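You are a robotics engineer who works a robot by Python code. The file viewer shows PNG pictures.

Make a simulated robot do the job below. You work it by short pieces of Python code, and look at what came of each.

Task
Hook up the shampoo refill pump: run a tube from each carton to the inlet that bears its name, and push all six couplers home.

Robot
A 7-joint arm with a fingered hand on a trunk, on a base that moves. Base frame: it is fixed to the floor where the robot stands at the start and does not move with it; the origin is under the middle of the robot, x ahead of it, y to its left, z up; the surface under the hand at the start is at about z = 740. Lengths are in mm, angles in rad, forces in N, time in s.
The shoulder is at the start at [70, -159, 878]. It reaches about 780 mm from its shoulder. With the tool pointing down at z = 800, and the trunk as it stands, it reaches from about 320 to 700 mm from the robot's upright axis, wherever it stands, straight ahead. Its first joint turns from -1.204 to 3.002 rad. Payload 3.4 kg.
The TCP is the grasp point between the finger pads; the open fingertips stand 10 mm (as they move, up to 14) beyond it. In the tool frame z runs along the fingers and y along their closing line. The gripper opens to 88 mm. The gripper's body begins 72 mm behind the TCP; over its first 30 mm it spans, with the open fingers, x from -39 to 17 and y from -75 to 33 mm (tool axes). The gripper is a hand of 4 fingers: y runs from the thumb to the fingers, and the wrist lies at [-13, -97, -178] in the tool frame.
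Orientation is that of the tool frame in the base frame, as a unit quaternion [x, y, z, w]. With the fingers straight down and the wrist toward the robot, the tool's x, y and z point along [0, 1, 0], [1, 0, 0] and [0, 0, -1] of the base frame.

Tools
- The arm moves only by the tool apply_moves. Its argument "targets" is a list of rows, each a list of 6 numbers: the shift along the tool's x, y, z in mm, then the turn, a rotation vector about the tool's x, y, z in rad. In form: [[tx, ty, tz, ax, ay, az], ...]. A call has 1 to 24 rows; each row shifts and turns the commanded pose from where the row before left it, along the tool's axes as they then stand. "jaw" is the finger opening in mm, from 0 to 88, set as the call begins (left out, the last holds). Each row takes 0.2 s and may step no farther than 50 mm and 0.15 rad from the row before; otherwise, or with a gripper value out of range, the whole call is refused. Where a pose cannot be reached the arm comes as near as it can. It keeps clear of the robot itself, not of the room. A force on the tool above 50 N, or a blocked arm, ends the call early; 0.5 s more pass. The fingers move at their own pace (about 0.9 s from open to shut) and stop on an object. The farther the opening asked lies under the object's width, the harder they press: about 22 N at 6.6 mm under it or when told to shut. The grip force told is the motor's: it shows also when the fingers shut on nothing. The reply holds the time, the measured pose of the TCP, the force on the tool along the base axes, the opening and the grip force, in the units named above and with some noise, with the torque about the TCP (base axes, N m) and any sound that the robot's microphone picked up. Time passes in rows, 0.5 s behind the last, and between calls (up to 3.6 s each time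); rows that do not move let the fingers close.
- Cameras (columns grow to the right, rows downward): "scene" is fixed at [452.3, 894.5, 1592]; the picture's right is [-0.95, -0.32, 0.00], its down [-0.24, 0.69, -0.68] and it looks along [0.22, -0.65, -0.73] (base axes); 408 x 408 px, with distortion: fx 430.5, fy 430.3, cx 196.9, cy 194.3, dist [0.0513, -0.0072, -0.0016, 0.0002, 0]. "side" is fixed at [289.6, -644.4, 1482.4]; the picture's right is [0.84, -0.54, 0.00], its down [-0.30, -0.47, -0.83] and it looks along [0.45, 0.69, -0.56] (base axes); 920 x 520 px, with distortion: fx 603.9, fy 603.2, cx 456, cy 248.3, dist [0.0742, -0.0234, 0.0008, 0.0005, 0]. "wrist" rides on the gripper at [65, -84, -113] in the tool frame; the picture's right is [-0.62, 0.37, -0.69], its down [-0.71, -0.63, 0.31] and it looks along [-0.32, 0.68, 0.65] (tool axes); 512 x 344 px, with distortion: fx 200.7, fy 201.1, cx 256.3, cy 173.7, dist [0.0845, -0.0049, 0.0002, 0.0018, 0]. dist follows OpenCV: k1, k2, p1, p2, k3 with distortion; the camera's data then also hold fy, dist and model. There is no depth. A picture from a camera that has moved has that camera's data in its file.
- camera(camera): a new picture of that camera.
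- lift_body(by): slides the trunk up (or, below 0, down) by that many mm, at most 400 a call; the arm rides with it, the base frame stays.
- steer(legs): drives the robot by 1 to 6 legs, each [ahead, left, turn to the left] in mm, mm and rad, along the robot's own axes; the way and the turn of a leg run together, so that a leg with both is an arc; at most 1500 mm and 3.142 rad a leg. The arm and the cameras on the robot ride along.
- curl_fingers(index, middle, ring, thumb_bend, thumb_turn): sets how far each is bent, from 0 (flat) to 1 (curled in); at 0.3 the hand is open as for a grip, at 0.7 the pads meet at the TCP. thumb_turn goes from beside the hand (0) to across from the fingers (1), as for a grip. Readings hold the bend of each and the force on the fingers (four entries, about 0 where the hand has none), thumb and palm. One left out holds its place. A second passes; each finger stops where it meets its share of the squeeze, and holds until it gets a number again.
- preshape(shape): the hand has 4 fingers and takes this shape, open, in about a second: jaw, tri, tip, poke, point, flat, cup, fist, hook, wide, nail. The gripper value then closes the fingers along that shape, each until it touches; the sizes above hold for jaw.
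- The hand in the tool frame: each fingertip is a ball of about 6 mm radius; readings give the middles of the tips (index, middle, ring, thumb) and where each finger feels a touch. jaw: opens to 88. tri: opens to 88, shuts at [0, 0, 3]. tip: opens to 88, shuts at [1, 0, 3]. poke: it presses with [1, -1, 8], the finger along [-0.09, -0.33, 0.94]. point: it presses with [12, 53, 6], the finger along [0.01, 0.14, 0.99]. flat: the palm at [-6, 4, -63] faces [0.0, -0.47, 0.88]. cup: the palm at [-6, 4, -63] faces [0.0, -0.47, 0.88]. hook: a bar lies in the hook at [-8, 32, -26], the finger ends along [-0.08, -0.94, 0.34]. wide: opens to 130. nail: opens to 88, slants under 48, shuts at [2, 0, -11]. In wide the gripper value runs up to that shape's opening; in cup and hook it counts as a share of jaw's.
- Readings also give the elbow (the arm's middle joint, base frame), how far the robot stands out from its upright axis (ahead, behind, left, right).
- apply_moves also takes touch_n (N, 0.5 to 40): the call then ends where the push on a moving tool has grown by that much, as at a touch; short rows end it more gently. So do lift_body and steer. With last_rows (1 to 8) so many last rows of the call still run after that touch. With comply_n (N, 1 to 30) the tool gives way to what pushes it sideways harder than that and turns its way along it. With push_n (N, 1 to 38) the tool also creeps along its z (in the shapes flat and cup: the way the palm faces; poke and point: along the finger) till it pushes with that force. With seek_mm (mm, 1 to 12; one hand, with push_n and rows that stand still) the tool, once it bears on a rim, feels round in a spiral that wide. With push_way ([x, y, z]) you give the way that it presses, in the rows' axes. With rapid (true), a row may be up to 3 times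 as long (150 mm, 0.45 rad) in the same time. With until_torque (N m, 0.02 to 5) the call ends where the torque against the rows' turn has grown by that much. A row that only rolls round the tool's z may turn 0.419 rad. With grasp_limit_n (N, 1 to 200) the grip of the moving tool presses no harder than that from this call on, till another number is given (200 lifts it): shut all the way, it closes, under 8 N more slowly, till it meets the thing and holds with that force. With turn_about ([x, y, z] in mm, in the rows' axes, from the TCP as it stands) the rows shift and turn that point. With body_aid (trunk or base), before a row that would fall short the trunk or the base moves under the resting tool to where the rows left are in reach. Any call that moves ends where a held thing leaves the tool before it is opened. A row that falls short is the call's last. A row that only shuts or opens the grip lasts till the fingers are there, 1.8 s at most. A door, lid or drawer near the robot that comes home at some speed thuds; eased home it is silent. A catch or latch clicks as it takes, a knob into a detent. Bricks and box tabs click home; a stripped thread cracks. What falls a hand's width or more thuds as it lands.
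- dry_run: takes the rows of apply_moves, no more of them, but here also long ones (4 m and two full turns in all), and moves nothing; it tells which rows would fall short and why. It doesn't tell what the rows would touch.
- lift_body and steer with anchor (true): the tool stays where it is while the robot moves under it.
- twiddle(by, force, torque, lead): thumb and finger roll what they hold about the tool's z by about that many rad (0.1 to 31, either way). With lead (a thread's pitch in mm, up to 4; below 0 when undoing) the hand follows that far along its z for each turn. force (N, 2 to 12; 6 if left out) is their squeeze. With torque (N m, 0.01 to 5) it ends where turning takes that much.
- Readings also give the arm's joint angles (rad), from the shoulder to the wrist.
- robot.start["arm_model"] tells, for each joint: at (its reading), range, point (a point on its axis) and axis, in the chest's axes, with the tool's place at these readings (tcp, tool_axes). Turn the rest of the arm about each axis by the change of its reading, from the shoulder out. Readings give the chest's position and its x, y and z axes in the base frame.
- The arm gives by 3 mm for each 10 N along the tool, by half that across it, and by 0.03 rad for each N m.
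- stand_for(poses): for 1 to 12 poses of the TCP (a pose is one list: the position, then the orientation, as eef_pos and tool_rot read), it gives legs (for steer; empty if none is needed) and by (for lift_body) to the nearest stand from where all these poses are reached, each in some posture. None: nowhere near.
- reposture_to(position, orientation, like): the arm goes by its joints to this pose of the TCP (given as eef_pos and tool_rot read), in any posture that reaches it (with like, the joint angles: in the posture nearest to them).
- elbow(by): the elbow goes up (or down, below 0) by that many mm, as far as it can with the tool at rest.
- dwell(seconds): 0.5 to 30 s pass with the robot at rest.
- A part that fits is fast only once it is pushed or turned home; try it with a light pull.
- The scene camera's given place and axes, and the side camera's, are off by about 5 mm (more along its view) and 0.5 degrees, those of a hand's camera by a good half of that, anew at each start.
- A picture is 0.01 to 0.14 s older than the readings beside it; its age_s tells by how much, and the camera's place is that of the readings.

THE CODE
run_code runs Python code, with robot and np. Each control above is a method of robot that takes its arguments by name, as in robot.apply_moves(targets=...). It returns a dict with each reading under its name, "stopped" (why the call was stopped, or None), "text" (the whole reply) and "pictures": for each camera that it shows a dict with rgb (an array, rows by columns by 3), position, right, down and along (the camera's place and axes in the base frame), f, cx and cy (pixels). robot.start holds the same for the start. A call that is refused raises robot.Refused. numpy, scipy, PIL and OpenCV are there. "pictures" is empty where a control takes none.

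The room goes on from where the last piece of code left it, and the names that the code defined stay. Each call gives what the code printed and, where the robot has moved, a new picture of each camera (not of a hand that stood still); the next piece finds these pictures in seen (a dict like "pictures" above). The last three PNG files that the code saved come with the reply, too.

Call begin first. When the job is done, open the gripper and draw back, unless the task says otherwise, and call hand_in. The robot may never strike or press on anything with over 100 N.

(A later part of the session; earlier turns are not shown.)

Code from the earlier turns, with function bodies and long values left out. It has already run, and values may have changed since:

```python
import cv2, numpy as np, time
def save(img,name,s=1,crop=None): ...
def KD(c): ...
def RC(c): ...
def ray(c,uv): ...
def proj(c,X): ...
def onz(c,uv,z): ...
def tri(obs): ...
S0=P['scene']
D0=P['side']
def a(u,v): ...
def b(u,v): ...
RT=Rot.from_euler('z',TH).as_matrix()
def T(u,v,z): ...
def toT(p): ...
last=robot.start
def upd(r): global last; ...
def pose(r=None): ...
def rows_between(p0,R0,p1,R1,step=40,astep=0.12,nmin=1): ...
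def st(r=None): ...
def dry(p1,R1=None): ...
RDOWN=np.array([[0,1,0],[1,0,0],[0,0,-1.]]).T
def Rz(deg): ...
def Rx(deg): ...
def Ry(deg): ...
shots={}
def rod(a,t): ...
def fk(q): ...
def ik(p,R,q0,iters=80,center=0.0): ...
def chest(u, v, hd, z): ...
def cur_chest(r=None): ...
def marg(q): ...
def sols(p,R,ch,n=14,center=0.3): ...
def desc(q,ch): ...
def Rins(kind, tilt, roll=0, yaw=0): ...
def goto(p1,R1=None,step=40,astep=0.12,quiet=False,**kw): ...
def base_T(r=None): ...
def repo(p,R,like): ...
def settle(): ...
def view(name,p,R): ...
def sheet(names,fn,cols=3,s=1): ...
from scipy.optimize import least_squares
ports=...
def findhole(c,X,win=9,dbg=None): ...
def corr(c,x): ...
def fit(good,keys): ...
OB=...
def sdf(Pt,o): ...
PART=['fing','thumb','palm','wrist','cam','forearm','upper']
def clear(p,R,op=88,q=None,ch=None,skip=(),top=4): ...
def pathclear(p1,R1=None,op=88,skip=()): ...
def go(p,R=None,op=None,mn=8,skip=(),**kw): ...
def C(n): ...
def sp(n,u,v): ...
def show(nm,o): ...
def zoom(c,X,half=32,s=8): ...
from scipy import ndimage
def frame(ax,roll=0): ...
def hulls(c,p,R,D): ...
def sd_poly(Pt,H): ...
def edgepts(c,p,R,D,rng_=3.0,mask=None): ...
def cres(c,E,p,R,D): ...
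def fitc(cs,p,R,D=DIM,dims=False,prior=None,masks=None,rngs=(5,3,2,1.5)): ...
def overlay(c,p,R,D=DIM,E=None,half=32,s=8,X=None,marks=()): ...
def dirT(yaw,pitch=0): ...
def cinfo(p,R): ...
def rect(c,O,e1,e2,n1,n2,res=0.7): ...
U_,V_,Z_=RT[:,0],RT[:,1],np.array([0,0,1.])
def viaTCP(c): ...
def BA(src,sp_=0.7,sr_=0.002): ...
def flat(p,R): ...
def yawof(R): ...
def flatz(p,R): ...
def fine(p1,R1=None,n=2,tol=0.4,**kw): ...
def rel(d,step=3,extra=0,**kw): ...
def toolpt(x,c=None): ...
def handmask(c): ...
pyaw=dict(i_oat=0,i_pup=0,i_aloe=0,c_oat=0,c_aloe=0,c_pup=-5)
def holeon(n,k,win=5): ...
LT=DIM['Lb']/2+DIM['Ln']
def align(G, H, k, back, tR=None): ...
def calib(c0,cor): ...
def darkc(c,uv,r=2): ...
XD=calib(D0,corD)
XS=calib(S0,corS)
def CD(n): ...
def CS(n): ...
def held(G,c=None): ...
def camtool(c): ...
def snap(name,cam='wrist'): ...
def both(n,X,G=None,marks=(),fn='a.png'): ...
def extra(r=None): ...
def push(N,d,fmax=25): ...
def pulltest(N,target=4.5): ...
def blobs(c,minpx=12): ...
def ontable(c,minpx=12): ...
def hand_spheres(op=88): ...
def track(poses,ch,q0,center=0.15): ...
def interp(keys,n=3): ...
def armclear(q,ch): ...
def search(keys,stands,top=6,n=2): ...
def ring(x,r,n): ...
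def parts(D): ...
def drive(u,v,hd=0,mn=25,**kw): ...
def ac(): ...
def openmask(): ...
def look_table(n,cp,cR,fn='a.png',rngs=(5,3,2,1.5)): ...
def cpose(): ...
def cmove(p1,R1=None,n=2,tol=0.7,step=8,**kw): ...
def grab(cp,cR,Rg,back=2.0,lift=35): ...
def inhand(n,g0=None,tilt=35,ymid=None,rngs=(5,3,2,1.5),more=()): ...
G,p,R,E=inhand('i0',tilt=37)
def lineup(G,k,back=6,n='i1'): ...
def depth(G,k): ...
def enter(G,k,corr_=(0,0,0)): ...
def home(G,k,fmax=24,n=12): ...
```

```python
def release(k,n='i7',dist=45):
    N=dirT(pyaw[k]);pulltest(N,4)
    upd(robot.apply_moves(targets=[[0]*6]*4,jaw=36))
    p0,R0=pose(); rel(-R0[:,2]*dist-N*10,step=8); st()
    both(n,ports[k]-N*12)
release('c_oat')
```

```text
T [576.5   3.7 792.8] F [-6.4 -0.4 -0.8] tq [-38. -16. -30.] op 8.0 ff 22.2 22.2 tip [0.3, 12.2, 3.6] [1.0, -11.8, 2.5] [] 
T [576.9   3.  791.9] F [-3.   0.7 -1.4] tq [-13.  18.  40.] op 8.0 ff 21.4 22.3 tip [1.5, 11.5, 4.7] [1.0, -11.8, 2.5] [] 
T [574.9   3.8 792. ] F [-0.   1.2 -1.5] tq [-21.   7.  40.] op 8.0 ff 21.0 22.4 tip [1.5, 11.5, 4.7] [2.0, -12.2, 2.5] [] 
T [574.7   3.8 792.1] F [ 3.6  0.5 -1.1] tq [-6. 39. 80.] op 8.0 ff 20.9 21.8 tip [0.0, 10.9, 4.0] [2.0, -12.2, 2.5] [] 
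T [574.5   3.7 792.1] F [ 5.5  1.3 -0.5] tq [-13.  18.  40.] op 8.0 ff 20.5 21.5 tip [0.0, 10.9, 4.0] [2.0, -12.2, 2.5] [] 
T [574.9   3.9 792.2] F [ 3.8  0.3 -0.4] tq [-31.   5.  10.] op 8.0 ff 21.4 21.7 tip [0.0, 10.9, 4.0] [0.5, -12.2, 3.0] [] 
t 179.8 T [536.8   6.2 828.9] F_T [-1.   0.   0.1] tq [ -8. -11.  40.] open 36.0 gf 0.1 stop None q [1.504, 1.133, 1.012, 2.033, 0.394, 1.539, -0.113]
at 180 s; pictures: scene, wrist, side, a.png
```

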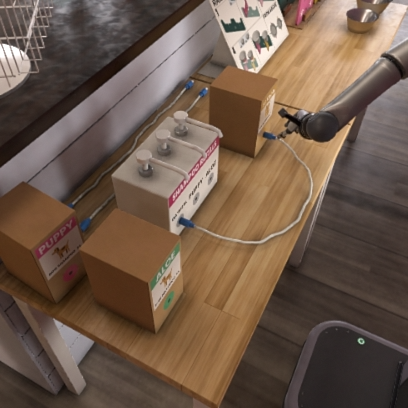

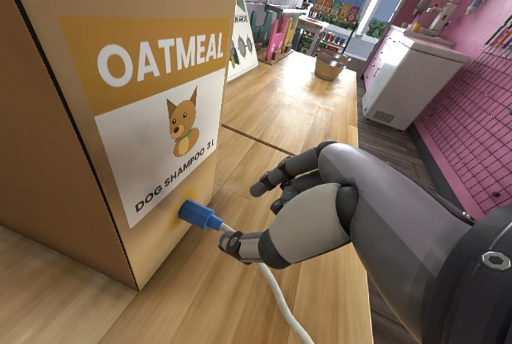

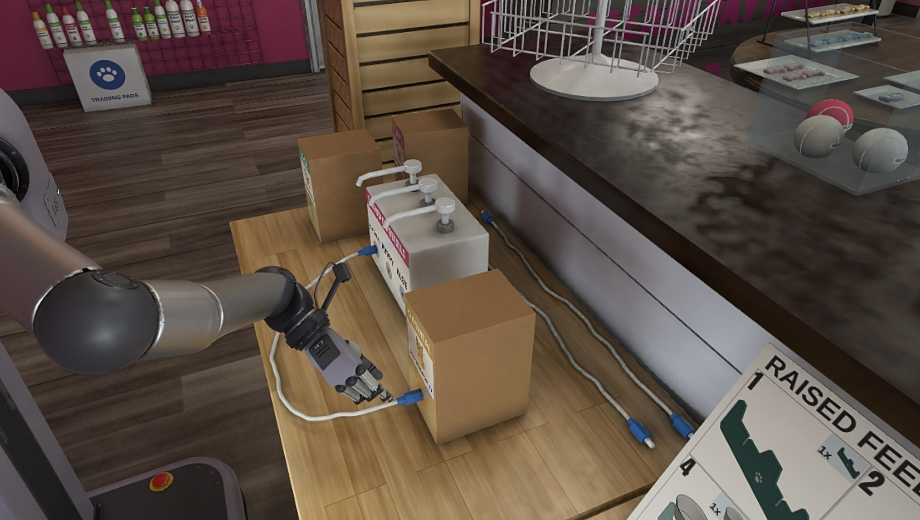

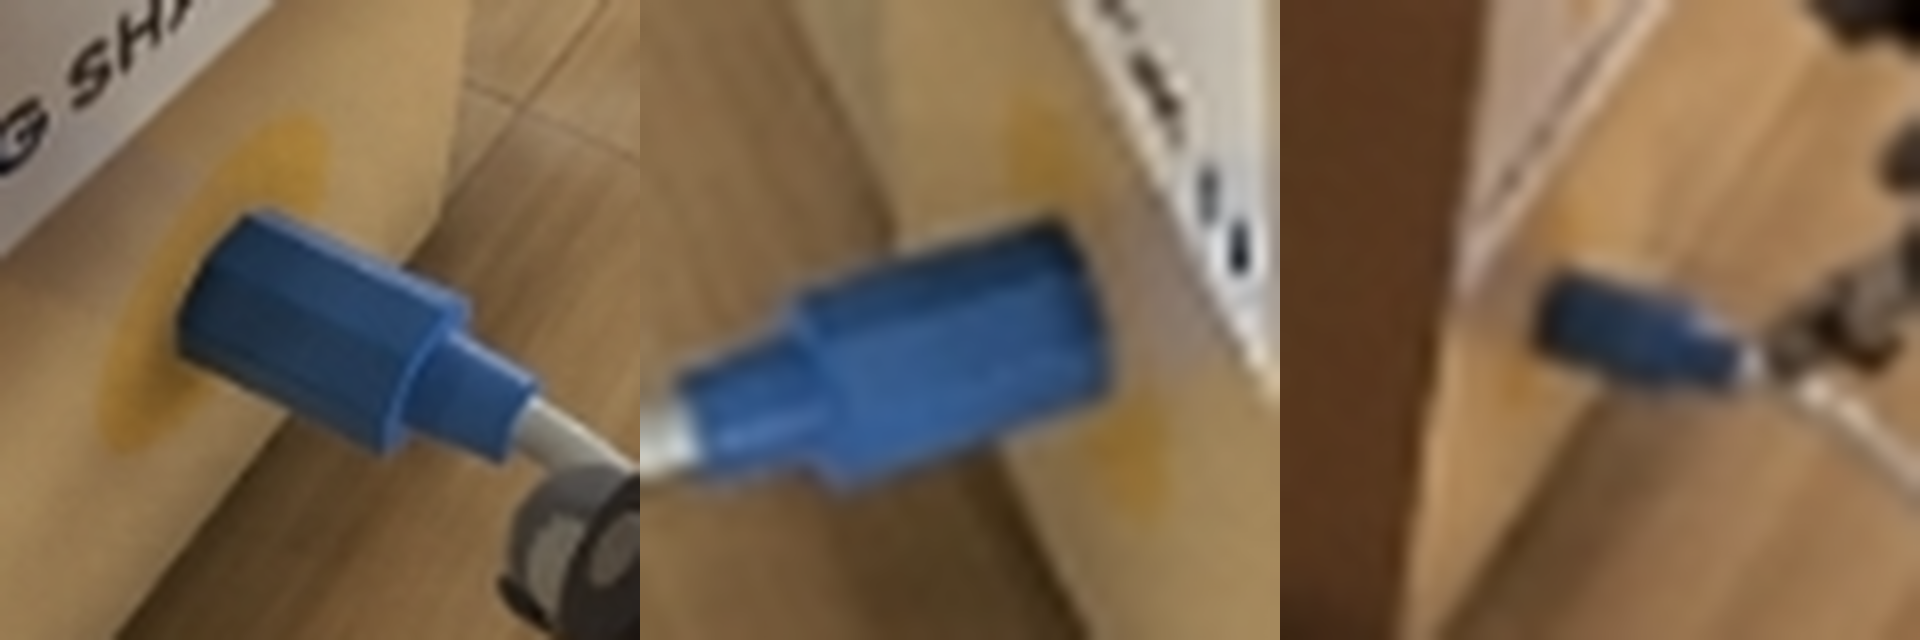

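```python
OB0={k:list(v) for k,v in OB.items()}
def Gnom(tilt,kind=1):
    t=np.radians(tilt);ax=np.array([np.cos(t)*(1 if kind==1 else -1),0,np.sin(t)]);y=np.array([0,-1. if kind==1 else 1,0])
    return (np.array([0,-.6,3.])+ax*2.5,np.array([ax,y,np.cross(ax,y)]).T)
def insclear(k,tilt,roll,kind=1,op=14):
    R=Rins(kind,tilt,roll,pyaw[k]);G_=Gnom(tilt,kind)
    out=[]
    for back in (6,-14):
        p1,R1=align(G_,ports[k],k,back,R)
        S=hand_spheres(op);S=S[S[:,2]<-12];Pt=(S[:,:3]@R1.T+p1)@RT
        for kk,o in OB.items():
            d=sdf(Pt,o)-S[:,3];i=d.argmin();out.append((round(d[i]),kk,PART[int(S[i,4])]))
    return sorted(out)[:2]
for sh in [(0,0),(0,-38),(-30,-24),(-38,0)]:
    OB['aloe'][0]=634+sh[0];OB['aloe'][1]=590+sh[1];print('shift',sh)
    for tilt in (15,25,35):
        print('  tilt',tilt,[(r,insclear('c_pup',tilt,r)[0]) for r in (-15,-30,-45,-60)])
    for tilt in (35,45):
        print('  i_pup tilt',tilt,[(r,insclear('i_pup',tilt,r)[0]) for r in (0,-10,-20,-30)])
OB['aloe']=list(OB0['aloe'])
for tilt in (35,40,45,50):
    print('  i_aloe tilt',tilt,[(r,insclear('i_aloe',tilt,r)[0]) for r in (0,-10,-20,-30)])
    print('  i_aloe A2 tilt',tilt,[(r,insclear('i_aloe',tilt,r,2)[0]) for r in (0,-10,-20,-30)])
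```

```text
shift (0, 0)
  tilt 15 [(-15, (-21, 'aloe', 'palm')), (-30, (-11, 'aloe', 'fing')), (-45, (-3, 'aloe', 'fing')), (-60, (-1, 'aloe', 'fing'))]
  tilt 25 [(-15, (-24, 'aloe', 'fing')), (-30, (-14, 'aloe', 'fing')), (-45, (-8, 'aloe', 'fing')), (-60, (-7, 'aloe', 'fing'))]
  tilt 35 [(-15, (-30, 'aloe', 'fing')), (-30, (-18, 'aloe', 'fing')), (-45, (-11, 'aloe', 'fing')), (-60, (-10, 'aloe', 'fing'))]
  i_pup tilt 35 [(0, (-15, 'spout', 'cam')), (-10, (3, 'pump', 'cam')), (-20, (5, 'pump', 'cam')), (-30, (12, 'pump', 'cam'))]
  i_pup tilt 45 [(0, (3, 'spout', 'cam')), (-10, (18, 'pump', 'thumb')), (-20, (18, 'pump', 'thumb')), (-30, (18, 'pump', 'thumb'))]
shift (0, -38)
  tilt 15 [(-15, (6, 'aloe', 'fing')), (-30, (12, 'pup', 'thumb')), (-45, (12, 'pup', 'thumb')), (-60, (12, 'pup', 'thumb'))]
  tilt 25 [(-15, (5, 'aloe', 'fing')), (-30, (12, 'aloe', 'fing')), (-45, (15, 'pup', 'thumb')), (-60, (15, 'pup', 'thumb'))]
  tilt 35 [(-15, (-1, 'aloe', 'fing')), (-30, (9, 'aloe', 'fing')), (-45, (16, 'aloe', 'fing')), (-60, (18, 'pup', 'thumb'))]
  i_pup tilt 35 [(0, (-15, 'spout', 'cam')), (-10, (3, 'pump', 'cam')), (-20, (5, 'pump', 'cam')), (-30, (2, 'aloe', 'wrist'))]
  i_pup tilt 45 [(0, (3, 'spout', 'cam')), (-10, (18, 'pump', 'thumb')), (-20, (18, 'pump', 'thumb')), (-30, (11, 'aloe', 'cam'))]
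shift (-30, -24)
  tilt 15 [(-15, (12, 'pup', 'thumb')), (-30, (12, 'pup', 'thumb')), (-45, (12, 'pup', 'thumb')), (-60, (12, 'pup', 'thumb'))]
  tilt 25 [(-15, (6, 'aloe', 'palm')), (-30, (15, 'pup', 'thumb')), (-45, (15, 'pup', 'thumb')), (-60, (15, 'pup', 'thumb'))]
  tilt 35 [(-15, (-1, 'aloe', 'fing')), (-30, (8, 'aloe', 'fing')), (-45, (18, 'pup', 'thumb')), (-60, (18, 'pup', 'thumb'))]
  i_pup tilt 35 [(0, (-15, 'spout', 'cam')), (-10, (3, 'pump', 'cam')), (-20, (5, 'pump', 'cam')), (-30, (-8, 'aloe', 'wrist'))]
  i_pup tilt 45 [(0, (3, 'spout', 'cam')), (-10, (18, 'pump', 'thumb')), (-20, (18, 'pump', 'thumb')), (-30, (13, 'aloe', 'wrist'))]
shift (-38, 0)
  tilt 15 [(-15, (12, 'pup', 'thumb')), (-30, (12, 'pup', 'thumb')), (-45, (12, 'pup', 'thumb')), (-60, (12, 'pup', 'thumb'))]
  tilt 25 [(-15, (4, 'aloe', 'palm')), (-30, (8, 'aloe', 'palm')), (-45, (15, 'pup', 'thumb')), (-60, (15, 'pup', 'thumb'))]
  tilt 35 [(-15, (-6, 'aloe', 'palm')), (-30, (-3, 'aloe', 'palm')), (-45, (7, 'aloe', 'palm')), (-60, (15, 'aloe', 'fing'))]
  i_pup tilt 35 [(0, (-15, 'spout', 'cam')), (-10, (3, 'pump', 'cam')), (-20, (5, 'pump', 'cam')), (-30, (12, 'pump', 'cam'))]
  i_pup tilt 45 [(0, (3, 'spout', 'cam')), (-10, (18, 'pump', 'thumb')), (-20, (18, 'pump', 'thumb')), (-30, (18, 'pump', 'thumb'))]
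  i_aloe tilt 35 [(0, (-15, 'spout', 'cam')), (-10, (2, 'spout', 'cam')), (-20, (3, 'pump', 'cam')), (-30, (3, 'pump', 'cam'))]
  i_aloe A2 tilt 35 [(0, (6, 'pump', 'fing')), (-10, (6, 'pump', 'fing')), (-20, (6, 'pump', 'fing')), (-30, (6, 'pump', 'fing'))]
  i_aloe tilt 40 [(0, (-8, 'spout', 'cam')), (-10, (6, 'spout', 'cam')), (-20, (15, 'pump', 'cam')), (-30, (15, 'pump', 'cam'))]
  i_aloe A2 tilt 40 [(0, (10, 'pump', 'fing')), (-10, (10, 'pump', 'fing')), (-20, (10, 'pump', 'fing')), (-30, (10, 'pump', 'fing'))]
  i_aloe tilt 45 [(0, (3, 'spout', 'cam')), (-10, (14, 'spout', 'cam')), (-20, (18, 'pump', 'thumb')), (-30, (18, 'pump', 'thumb'))]
  i_aloe A2 tilt 45 [(0, (13, 'pump', 'fing')), (-10, (13, 'pump', 'fing')), (-20, (13, 'pump', 'fing')), (-30, (13, 'pump', 'fing'))]
  i_aloe tilt 50 [(0, (15, 'spout', 'cam')), (-10, (19, 'pump', 'thumb')), (-20, (19, 'pump', 'thumb')), (-30, (19, 'pump', 'thumb'))]
  i_aloe A2 tilt 50 [(0, (17, 'pump', 'fing')), (-10, (17, 'pump', 'fing')), (-20, (17, 'pump', 'fing')), (-30, (17, 'pump', 'fing'))]
at 180 s; pictures: none, as the robot has not moved
```

```python
PD=-143
corner=T(708,647,795)
for kind,tl in ((2,40),(2,55),(2,65)):
    Rp=Rins(kind,tl,0,PD);print(kind,tl,clear(corner-dirT(PD)*25,Rp,12),clear(corner-dirT(PD)*8,Rp,12))
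Rp=Rins(2,50,0,PD)
res=search([(corner-dirT(PD)*25+[0,0,200],Rp),(corner-dirT(PD)*25,Rp),(corner+dirT(PD)*0,Rp)],[(u,v,h,z) for u in (100,200,300) for v in (800,950,1100) for h in (0,-25) for z in (1000,1150) if not(u>120 and v<1050)])
```

```text
2 40 [(-10, 'pup', 'palm'), (19, 'aloe', 'thumb'), (46, 'table', 'thumb'), (131, 'counter', 'wrist')] [(3, 'pup', 'palm'), (6, 'aloe', 'fing'), (46, 'table', 'thumb'), (144, 'counter', 'wrist')]
2 55 [(-18, 'pup', 'palm'), (19, 'aloe', 'thumb'), (46, 'table', 'thumb'), (124, 'counter', 'wrist')] [(-7, 'pup', 'palm'), (5, 'aloe', 'fing'), (46, 'table', 'thumb'), (135, 'counter', 'wrist')]
2 65 [(-19, 'pup', 'fing'), (19, 'aloe', 'thumb'), (47, 'table', 'thumb'), (125, 'wall', 'wrist')] [(-11, 'pup', 'palm'), (5, 'aloe', 'fing'), (47, 'table', 'thumb'), (139, 'wall', 'wrist')]
0.55 (300, 1100, 0, 1150) m 0.55 ac 73 [ 2.42  0.42 -0.05  1.69  1.62  1.27 -1.85] [ 1.8   0.5   0.1   1.44  1.41  1.15 -1.53]
0.48 (200, 1100, 0, 1000) m 0.48 ac 73 [ 2.29  0.09 -0.34  0.98 -0.86 -1.28  0.59] [ 1.99  0.13 -0.31  1.17 -1.   -1.01  1.02]
0.47 (300, 1100, -25, 1150) m 0.47 ac 73 [ 2.06  0.17  0.59  1.3   1.46  1.52 -2.02] [ 1.55  0.14  0.57  1.03  1.25  1.37 -1.83]
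0.37 (300, 1100, -25, 1000) m 0.37 ac 73 [ 2.4   0.    0.36  1.21 -1.3  -1.45  0.79] [ 2.08  0.01  0.27  1.37 -1.47 -1.25  1.23]
0.35 (300, 1100, 0, 1000) m 0.35 ac 73 [ 2.62 -0.05 -0.45  1.61 -0.91 -1.03  0.74] [ 2.23  0.07 -0.39  1.73 -1.22 -0.82  1.35]
at 180 s; pictures: none, as the robot has not moved
```

```python
for yw in (-105,-112,-120):
  for tl in (35,50,65):
    Rp=Rins(2,tl,0,yw);print(yw,tl,clear(corner-dirT(yw)*14,Rp,20,top=2),clear(corner+dirT(yw)*4,Rp,20,top=3))
Rp=Rins(2,55,0,-112)
res=search([(corner+T(0,100,100),Rp),(corner-dirT(PD)*10,Rp),(corner+dirT(PD)*40,Rp)],[(u,v,h,z) for u in (110,250) for v in (800,950,1100,1200) for h in (0,-25) for z in (1000,1150) if not(u>120 and v<1050)])
```

```text
-105 35 [(8, 'aloe', 'fing'), (20, 'pup', 'fing')] [(-8, 'aloe', 'thumb'), (23, 'pup', 'fing'), (46, 'table', 'thumb')]
-105 50 [(9, 'aloe', 'thumb'), (19, 'pup', 'fing')] [(-8, 'aloe', 'thumb'), (22, 'pup', 'fing'), (46, 'table', 'thumb')]
-105 65 [(9, 'aloe', 'thumb'), (18, 'pup', 'fing')] [(-9, 'aloe', 'thumb'), (21, 'pup', 'fing'), (47, 'table', 'thumb')]
-112 35 [(8, 'aloe', 'fing'), (16, 'pup', 'fing')] [(-6, 'aloe', 'thumb'), (22, 'pup', 'fing'), (46, 'table', 'thumb')]
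-112 50 [(10, 'aloe', 'thumb'), (14, 'pup', 'fing')] [(-6, 'aloe', 'thumb'), (19, 'pup', 'fing'), (46, 'table', 'thumb')]
-112 65 [(10, 'aloe', 'thumb'), (12, 'pup', 'fing')] [(-7, 'aloe', 'thumb'), (16, 'pup', 'fing'), (47, 'table', 'thumb')]
-120 35 [(8, 'aloe', 'fing'), (12, 'pup', 'fing')] [(-4, 'aloe', 'thumb'), (19, 'pup', 'fing'), (46, 'table', 'thumb')]
-120 50 [(7, 'pup', 'fing'), (11, 'aloe', 'thumb')] [(-4, 'aloe', 'thumb'), (14, 'pup', 'fing'), (46, 'table', 'thumb')]
-120 65 [(4, 'pup', 'fing'), (11, 'aloe', 'thumb')] [(-4, 'aloe', 'thumb'), (11, 'pup', 'fing'), (47, 'table', 'thumb')]
0.71 (250, 1200, 0, 1150) m 0.71 ac 96 [ 2.17  0.34 -0.17  1.8   1.01  0.93 -1.51] [ 1.73  0.43 -0.38  1.4   0.77  0.65 -1.16]
0.71 (110, 1100, 0, 1000) m 0.71 ac 96 [ 2.19  0.35  0.37  1.29  1.36  1.27 -2.29] [ 2.07  0.46  0.06  1.28  1.24  0.92 -2.09]
0.66 (250, 1200, -25, 1000) m 0.66 ac 96 [ 2.28  0.28  0.53  1.6   1.18  1.19 -2.22] [ 2.1   0.27  0.14  1.43  1.01  0.8  -1.97]
0.62 (250, 1100, 0, 1150) m 0.62 ac 96 [ 2.16  0.27  0.09  1.9   1.16  1.18 -1.53] [ 1.83  0.36 -0.18  1.65  0.87  0.92 -1.24]
0.57 (250, 1200, -25, 1150) m 0.57 ac 96 [ 1.93  0.17  0.43  1.47  1.    1.14 -1.91] [ 1.62  0.25  0.21  1.08  0.86  0.81 -1.8 ]
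0.56 (250, 1100, -25, 1000) m 0.56 ac 91 [ 2.26  0.16  0.71  1.68  1.25  1.41 -2.12] [ 2.14  0.25  0.35  1.67  1.    1.1  -1.91]
at 180 s; pictures: none, as the robot has not moved
```

```python
go(T(470,30,1050),Rins(1,25,0,40))
go(T(480,100,1080),RT@RDOWN);ac()
drive(100,1090,0);st();ac()
ch=cur_chest()
Rp=Rins(2,50,0,-112)
for q in sols(corner+T(0,130,150),Rp,ch): print(desc(q,ch))
print(dry(corner+T(0,130,150),Rp))
```

```text
t 181.8 T [ 467.7   34.6 1050.5] F_T [-1.  -0.4  0.2] tq [ 43. -13.  30.] open 36.0 gf 0.1 stop None q [2.019, 1.738, 1.447, 2.445, 1.1, 1.457, -1.436]
t 184.2 T [ 480.    98.8 1080. ] F_T [ 0.3 -0.6 -1. ] tq [-13.  18.  20.] open 36.0 gf 0.0 stop None q [2.096, 1.445, 1.485, 2.267, 1.417, 1.428, -2.302]
   clear [(160, 'oat', 'fing'), (194, 'spout', 'fing'), (232, 'pump', 'fing'), (259, 'knobs', 'fing')] elbow [ 184.5 -107.3 1166.1]
base [  96.8 1070.6    0.9] None
t 188.4 T [ 523.6  848.2 1079.6] F_T [-0.1 -0.3  0.4] tq [ 8. 11.  0.] open 36.0 gf 0.0 stop None q [2.094, 1.447, 1.484, 2.267, 1.415, 1.428, -2.304]
   clear [(237, 'aloe', 'fing'), (266, 'slat', 'fing'), (311, 'pup', 'fing'), (353, 'counter', 'fing')] elbow [ 229.5  644.4 1166.2]
q [ 2.06 -0.12 -0.13  1.23 -1.19 -0.88  1.  ] m 0.28 elbow [ 429.  948. 1241.] wrist [ 666.  932. 1069.]
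q [ 1.98  0.31  0.5   1.23  1.31  1.29 -2.12] m 0.71 elbow [ 430.  847. 1220.] wrist [ 666.  932. 1069.]
every row is in reach
fingertips at the last pose, as now bent (base frame): [[844.0, 640.0, 943.0], [836.0, 679.0, 976.0], [832.0, 677.0, 991.0], [802.0, 666.0, 943.0]]
at 188 s; pictures: scene, wrist, side
```

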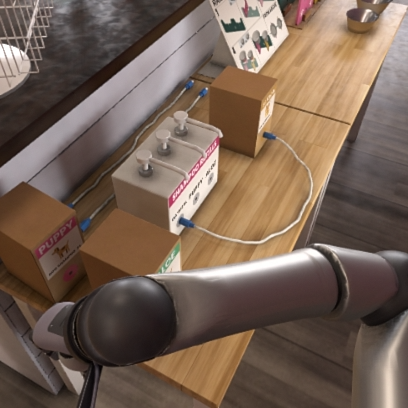

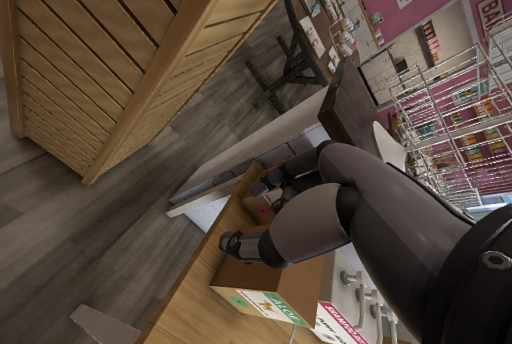

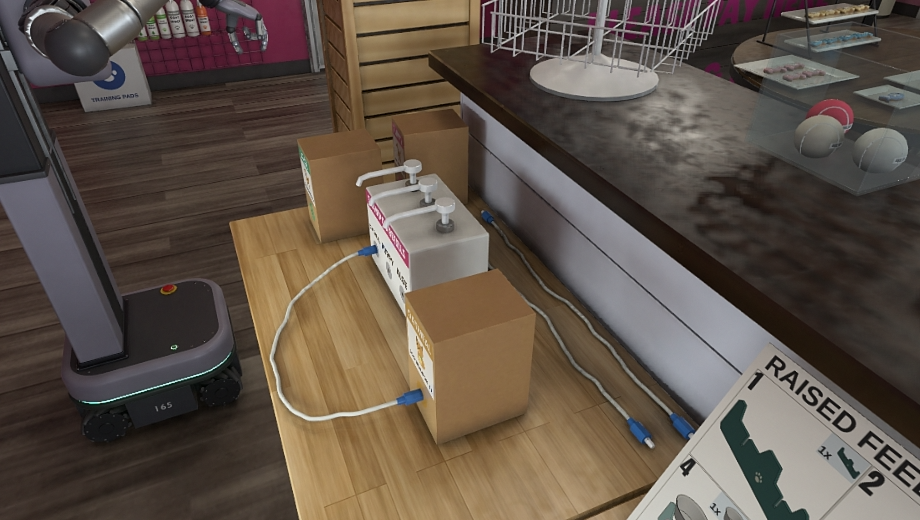

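```python
upd(robot.preshape(shape='tri')); upd(robot.apply_moves(targets=[[0]*6]*3,jaw=20))
go(corner+T(0,130,150),Rp);ac()
go(corner+T(10,70,0),Rp);ac();settle();snap('k0')
def boxpts(o):
    return [T(*(np.array([o[0],o[1],0])+Rz(o[6])@np.array([sx*o[2],sy*o[3],0])+[0,0,z])) for z in (o[4],o[5]) for sx,sy in ((-1,1),(-1,-1),(1,-1),(1,1))]
def drawbox(c,keys,s=3,crop=None):
    im=cv2.resize(np.ascontiguousarray(c['rgb']),None,fx=s,fy=s,interpolation=cv2.INTER_CUBIC)
    for k in keys:
        B=boxpts(OB[k] if isinstance(k,str) else k)
        for i,j in [(0,1),(1,2),(2,3),(3,0),(4,5),(5,6),(6,7),(7,4),(0,4),(1,5),(2,6),(3,7)]:
            L=np.linspace(B[i],B[j],20);Y=(L-c['position'])@RC(c).T;L=L[(Y[:,2]>5)&(np.hypot(Y[:,0],Y[:,1])<1.7*Y[:,2])]
            if len(L)>1: cv2.polylines(im,[np.round((proj(c,L)+.5)*s-.5).astype(np.int32)],False,(0,255,0),1)
    if crop: im=im[crop[1]*s:crop[3]*s,crop[0]*s:crop[2]*s]
    return im
save(drawbox(C('k0'),['aloe','pup']),'a.png')
```

```text
t 193.6 T [708.6 775.5 946.2] F_T [ 0.5  0.9 -0.5] tq [ -8. -11.   0.] open 20.6 gf 0.0 stop None q [1.724, 0.546, 1.077, 1.223, 0.859, 1.576, -2.283]
   clear [(88, 'pup', 'fing'), (90, 'slat', 'forearm'), (103, 'aloe', 'fing'), (150, 'counter', 'fing')] elbow [ 421.5  793.3 1159.4]
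t 195.2 T [719.2 718.1 792.5] F_T [-0.2  0.1 -0.5] tq [20.  3.  0.] open 20.6 gf 0.0 stop None q [1.339, 0.414, 1.047, 0.731, 0.757, 1.21, -2.218]
   clear [(31, 'pup', 'fing'), (44, 'table', 'fing'), (47, 'aloe', 'fing'), (129, 'slat', 'forearm')] elbow [ 427.6  832.9 1066.9]
at 196 s; pictures: scene, wrist, side, a.png
```

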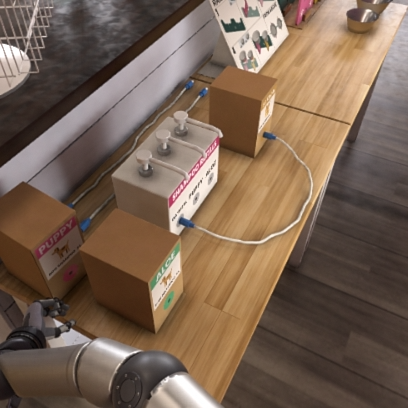

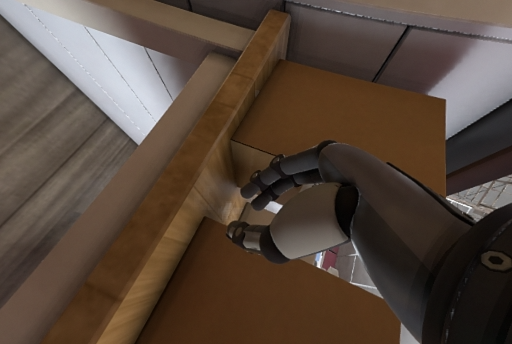

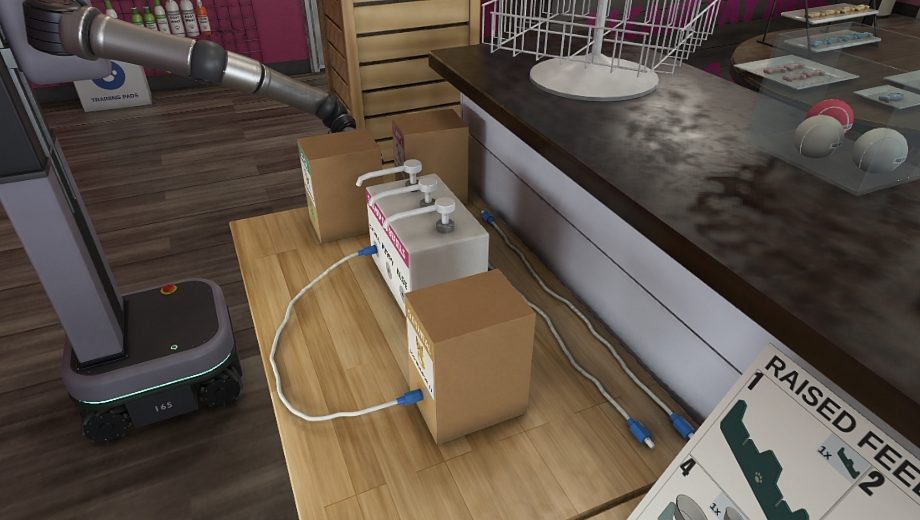

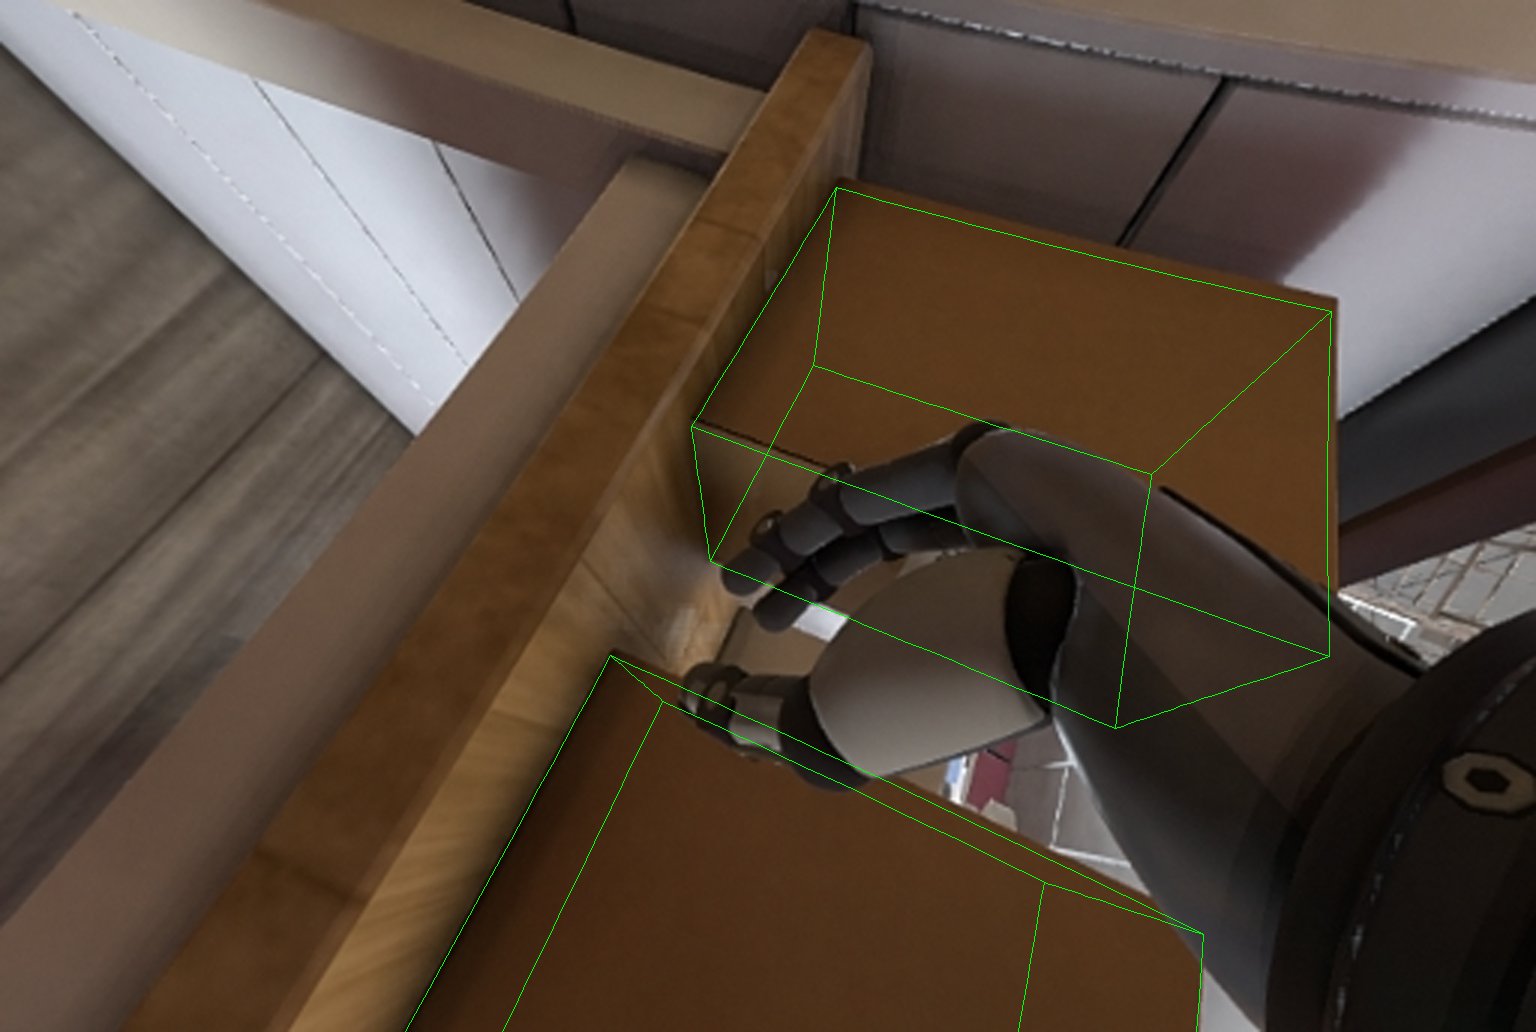

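```python
cmove(T(708,672,790),Rp,touch_n=4)
cmove(T(704,652,790),Rp,step=3,touch_n=4);extra();ac()
Np=dirT(-141)
p_start=cpose()[0]
for i in range(9):
    f,snd=push(Np,2.5,15); print('     moved',toT(cpose()[0]-p_start),last.get('touch'))
    if np.linalg.norm(f)>26: break
snap('k1');save(drawbox(C('k1'),['aloe','pup'],2),'a.png')
```

```text
cam TCP [707.2 673.6 788.8] target [708. 672. 790.] F [ 0.7  0.4 -0.9]
  cam TCP [704.4 651.7 790.6] target [704. 652. 790.] F [1.3 1.3 1. ]
   | finger forces: [0.0, 0.6, 0.1, 0.1, 0.5, 0.1] ; fingertips: [[7.2, 15.9, 3.2], [-7.5, 16.4, 2.5], [-21.1, -6.5, -47.5], [0.1, -18.0, 2.8]] ; touch: [-, [-8.3, 10.7, 4.2], -, [-3.5, -19.0, 10.7]]
   clear [(-2, 'aloe', 'fing'), (22, 'pup', 'fing'), (42, 'table', 'thumb'), (188, 'pump', 'fing')] elbow [ 414.5  793.5 1069.4]
T [702.6 653.9 789.7] F [ 2.8  2.7 -0.5] tq [-13.  18.  40.] op 21.9 ff 0.0 1.5 tip [7.2, 15.9, 3.2] [1.2, -17.4, 2.5] [] 
     moved [-1.7  0.6 -1.1] [None, [-8.2, 12.9, 5.7], None, [-3.9, -18.0, 8.8]]
T [702.4 652.3 790.9] F [4.5 3.7 0.2] tq [ 38.  16. -10.] op 19.6 ff 0.1 3.0 tip [6.5, 14.7, 2.6] [2.6, -14.6, 1.8] [] 
     moved [-3.   1.  -0.5] [None, [-7.8, 14.9, 4.5], None, [-2.8, -15.0, 9.3]]
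T [701.6 653.4 791.4] F [5.5 5.8 0.2] tq [  8.  11. -40.] op 19.2 ff 1.8 4.7 tip [6.5, 14.7, 2.6] [1.4, -12.8, 1.9] [] 
     moved [-2.8  1.1 -1. ] [[6.6, 10.6, 4.3], [-7.8, 13.9, 5.5], None, [-1.2, -14.5, 9.4]]
T [701.3 652.4 791.2] F [8.3 6.5 0.5] tq [-11.   8.  70.] op 20.8 ff 1.8 3.6 tip [7.2, 15.9, 2.6] [3.4, -13.2, 2.1] [] 
     moved [-4.8 -0.6  0.2] [[5.9, 12.2, 4.9], [-7.9, 15.1, 5.1], None, [-1.6, -13.7, 9.0]]
T [698.1 650.1 791.1] F [8.3 7.3 0.2] tq [-76.  28.  60.] op 21.7 ff 2.1 3.2 tip [7.5, 15.9, 2.9] [2.2, -14.2, 1.9] [] 
     moved [-6.1 -1.3  0.2] [[7.0, 11.2, 4.6], [-8.2, 15.6, 4.6], [-28.4, 11.1, -25.8], [-1.8, -14.7, 9.0]]
T [697.5 650.5 791.1] F [9.9 8.4 0.4] tq [  0. 122.  80.] op 20.3 ff 3.0 5.7 tip [7.5, 15.9, 2.9] [2.2, -14.2, 1.9] [] 
     moved [-7.2 -2.   0.1] [[6.0, 12.4, 5.7], [-7.7, 17.0, 6.3], [-27.6, 11.8, -26.5], [-1.8, -15.9, 8.4]]
T [696.1 649.5 790.2] F [10.3  7.8  0.9] tq [-74.  18.  20.] op 21.6 ff 2.5 3.3 tip [6.5, 16.2, 3.3] [2.9, -12.8, 1.1] [] 
     moved [-8.7 -3.   1.2] [[6.2, 12.6, 3.0], [-7.4, 15.4, 4.4], [-28.3, 11.5, -26.0], [-1.7, -14.0, 8.1]]
T [692.7 647.4 790.8] F [8.8 7.  0.7] tq [ 0. 61. 50.] op 21.5 ff 3.1 5.8 tip [8.8, 16.5, 3.2] [2.9, -12.8, 1.1] [] 
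     moved [-12.1  -6.   -0.3] [[7.4, 11.0, 3.5], [-8.3, 16.6, 5.2], [-27.6, 11.6, -26.9], [-0.5, -13.5, 9.3]]
T [691.3 644.1 791.7] F [7.8 6.2 0.1] tq [-16.  38.  50.] op 20.6 ff 1.3 3.2 tip [7.6, 16.5, 3.9] [2.9, -13.1, 2.5] [] 
     moved [-14.7  -7.    0.8] [[5.6, 11.8, 5.1], [-7.7, 16.0, 4.7], [-27.8, 11.0, -27.2], [-0.8, -13.6, 9.4]]
at 217 s; pictures: scene, wrist, side, a.png
```

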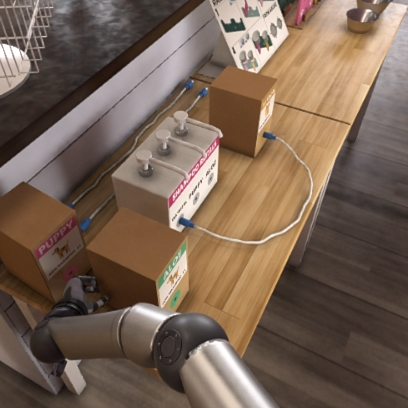

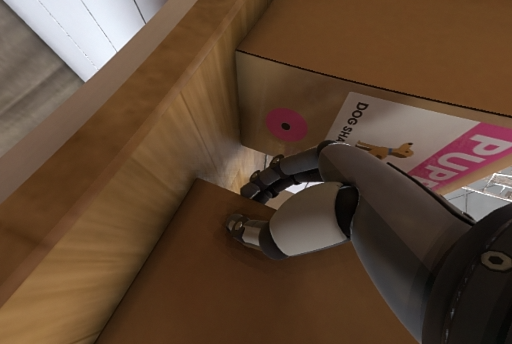

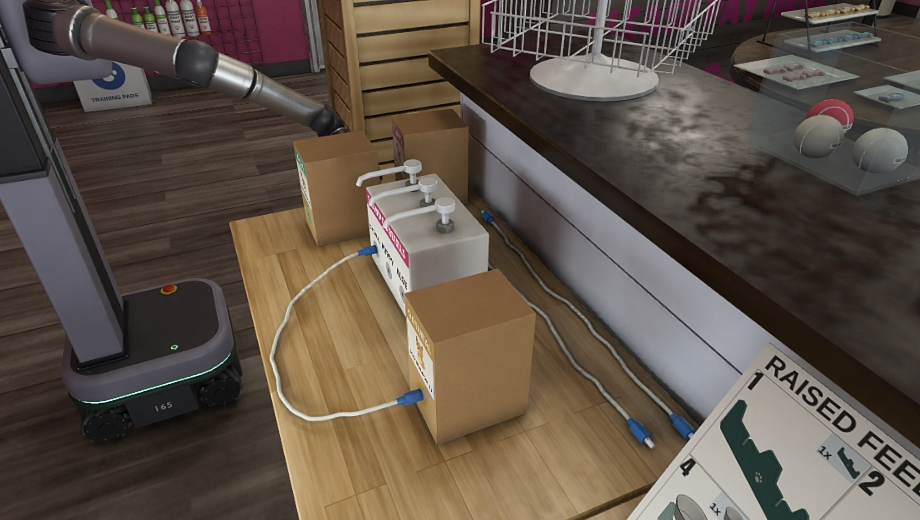

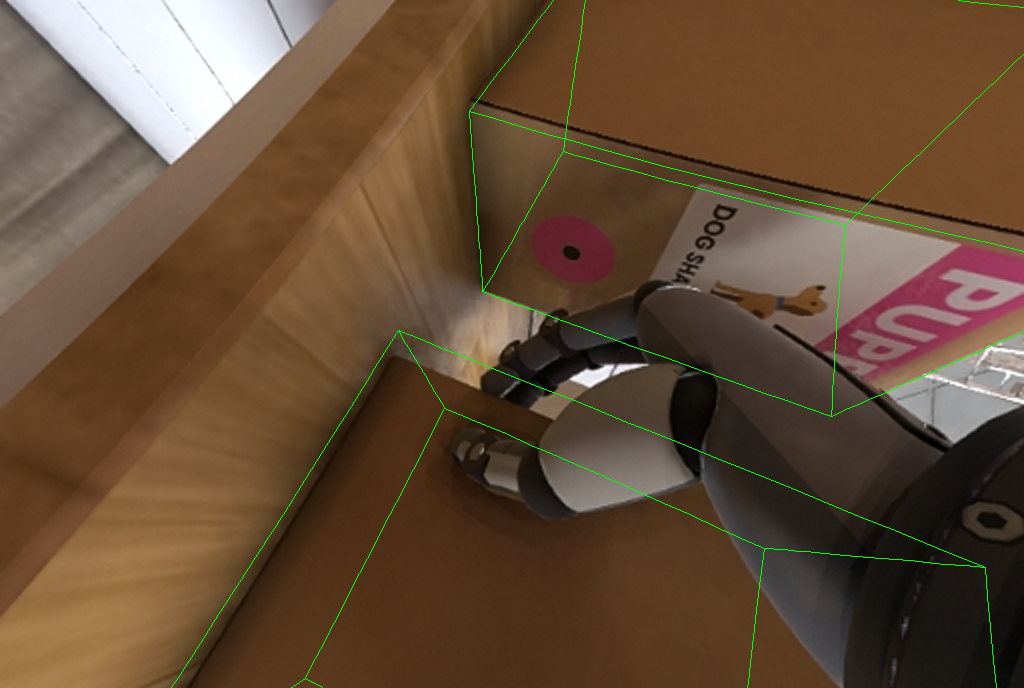

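```python
rel(dirT(-139)*22,step=2,touch_n=12,extra=1);st();print('moved',toT(cpose()[0]-p_start))
snap('k2');snap('k2s','side');snap('k2c','scene')
def fitbox(cs,o,edges,rg=4,it=3):
    o=list(o)
    for t in range(it):
        M=[]
        for c,ee in zip(cs,edges):
            im=cv2.GaussianBlur(c['rgb'].astype(float),(0,0),0.6);B=boxpts(o)
            for i,j in ee:
                for f in np.linspace(.1,.9,16):
                    X=B[i]+(B[j]-B[i])*f;q,q2=proj(c,[X,X+(B[j]-B[i])*.01]);e=(q2-q)/np.linalg.norm(q2-q);n=np.array([e[1],-e[0]])
                    ts=np.arange(-rg-1,rg+1.01,.25);Q=q+ts[:,None]*n
                    if Q.min()<1 or Q[:,0].max()>im.shape[1]-2 or Q[:,1].max()>im.shape[0]-2: continue
                    col=np.array([ndimage.map_coordinates(im[...,k],[Q[:,1],Q[:,0]],order=1) for k in range(3)]).T
                    g=np.linalg.norm(col[4:]-col[:-4],axis=1);m=g.argmax()
                    if g[m]>6 and 0<m<len(g)-1: M.append((c,i,j,f,q+ts[m+2]*n,n))
        def res(x):
            oo=list(o);oo[0]+=x[0];oo[1]+=x[1];oo[6]+=x[2];B=boxpts(oo)
            return np.array([(proj(c,B[i]+(B[j]-B[i])*f)[0]-q)@n for c,i,j,f,q,n in M])
        s=least_squares(res,np.zeros(3),loss='cauchy',f_scale=.4,diff_step=None,jac=lambda x:np.array([(res(x+.1*e)-res(x-.1*e))/.2 for e in np.eye(3)]).T)
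        o[0]+=s.x[0];o[1]+=s.x[1];o[6]+=s.x[2];rg=max(2,rg-1)
    print('box',np.round([o[0],o[1],o[6]],1),len(M),np.median(np.abs(s.fun)).round(2));return [float(x) for x in o]
EA=[[(4,5),(5,6),(7,4),(1,5),(0,1)],[(4,5),(5,6),(6,7),(1,5)]]
A0=fitbox([corr(D0,XD),corr(S0,XS)],OB0['aloe'],EA)
g=list(A0);g[0]-=28;g[1]-=20
A1_=fitbox([CD('k2s'),CS('k2c')],g,EA)
print('shift',np.array(A1_[:2])-A0[:2],np.linalg.norm(np.array(A1_[:2])-A0[:2]),A1_[6]-A0[6])
save(np.hstack([drawbox(CD('k2s'),[A1_],5,(270,110,420,270)),drawbox(CS('k2c'),[A1_],5,(60,190,220,350))]),'a.png')
```

```text
t 220.2 T [674.2 629.8 792.3] F_T [8.3 8.5 0.2] tq [-24.  87. -30.] open 20.4 gf 3.2 stop None q [1.419, 0.724, 0.981, 1.026, 0.67, 1.148, -2.15]
moved [-30.2 -22.2   0.7]
box [635.  591.5  -0.5] 123 0.27
box [609.2 569.1  -0.1] 128 0.25
shift [-25.8 -22.4] 34.14812088319199 0.38876177254128896
at 220 s; pictures: scene, wrist, side, a.png
```

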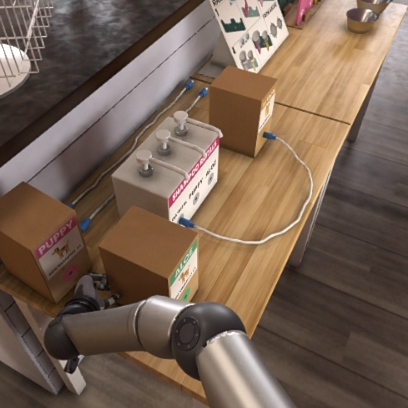

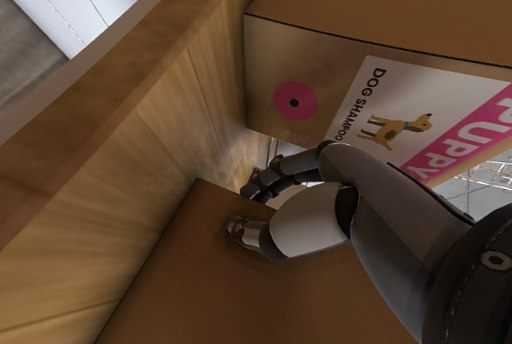

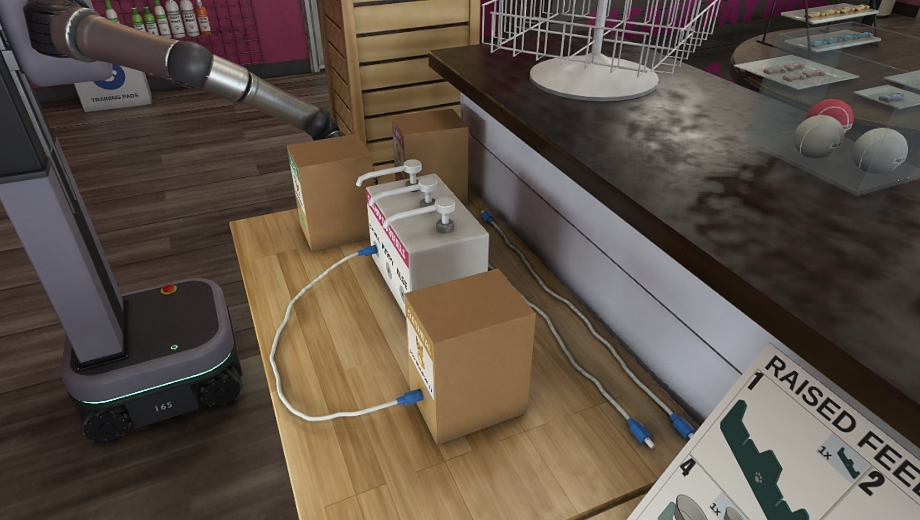

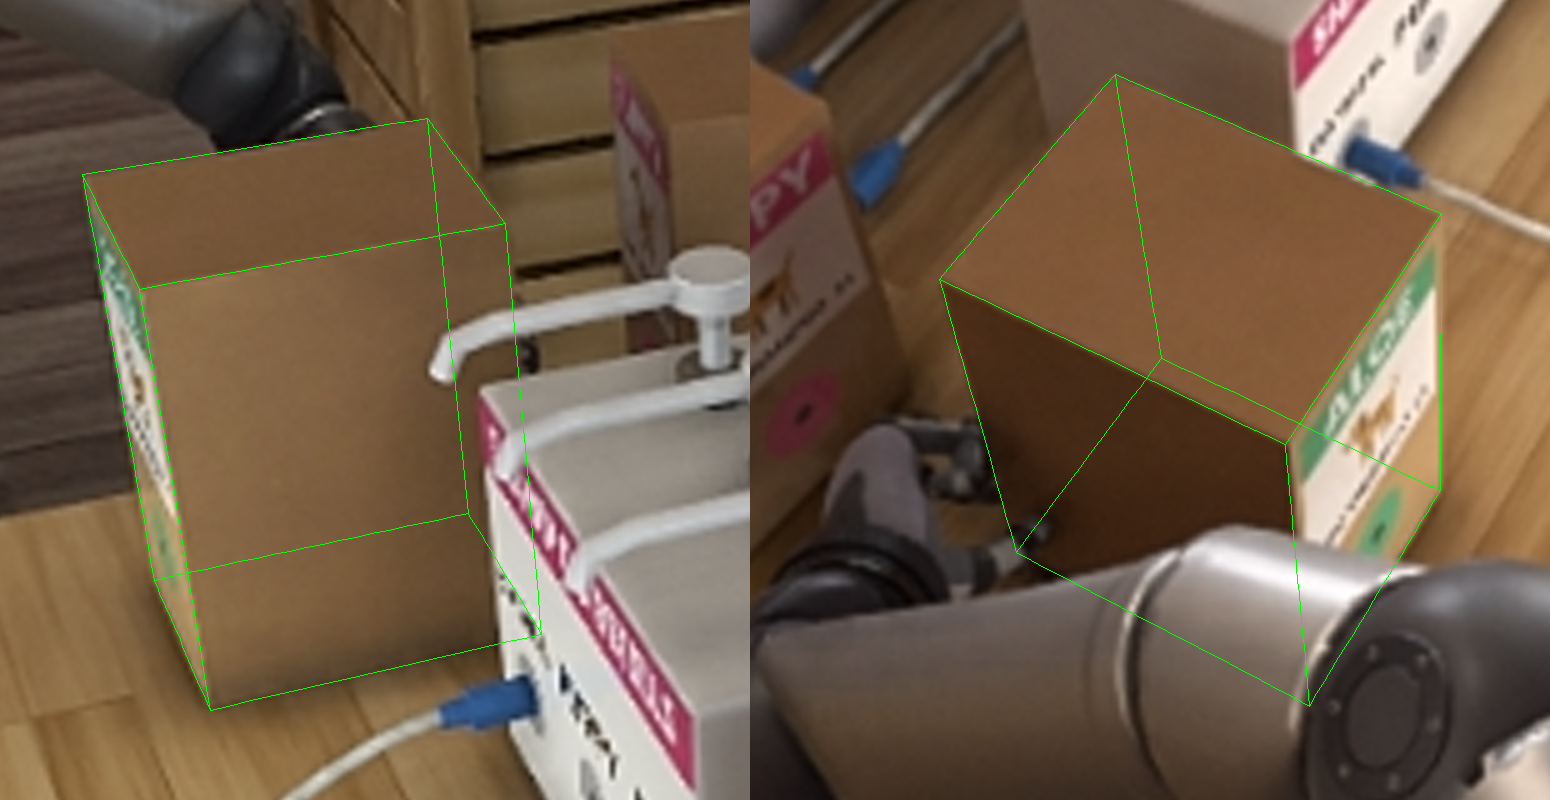

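```python
rel(dirT(-150)*6,step=2,touch_n=12,extra=1);st()
rel(-dirT(-135)*14,step=4);snap('k3')
rel(T(5,60,0),step=10);settle();snap('k4');snap('k4s','side');snap('k4c','scene')
g=list(A1_);g[0]-=5;g[1]-=3
A1_=fitbox([CD('k4s'),CS('k4c')],g,EA);print('shift',np.array(A1_[:2])-A0[:2],np.linalg.norm(np.array(A1_[:2])-A0[:2]),A1_[6]-A0[6])
OB['aloe']=list(A1_)
ob=[(C(n),findhole(C(n),ports['c_pup'],5)) for n in ('k1','k2','k3','L1','L2','M0')]
X,e=tri(ob[:5]);print(toT(X),e)
PU=fitbox([C('k0'),C('k1'),C('k2'),C('k4')],OB['pup'],[[(0,3),(3,7)],[(0,1),(0,3),(0,4)],[(0,1),(0,3),(0,4)],[(0,3),(3,7)]])
PU0=fitbox([corr(D0,XD),corr(S0,XS)],OB['pup'],[[(5,6),(6,7),(4,7),(2,6)],[(4,5),(5,6),(0,1),(0,4)]])
save(drawbox(C('k3'),['aloe',PU],2),'a.png')
```

```text
t 221.7 T [669.3 628.2 791.2] F_T [8.3 7.3 0.2] tq [-95.  86. 130.] open 21.1 gf 3.0 stop None q [1.426, 0.744, 0.974, 1.058, 0.656, 1.152, -2.136]
box [606.1 566.5   0.3] 130 0.25
shift [-28.9 -25. ] 38.19782889315954 0.7617800199676888
[766.  645.7 792. ] [5.4 3.6 3.4 7.5 5.6]
box [852.3 632.1  -2.1] 97 0.42
box [856.4 627.1  -4.6] 116 0.41
at 226 s; pictures: scene, wrist, side, a.png
```

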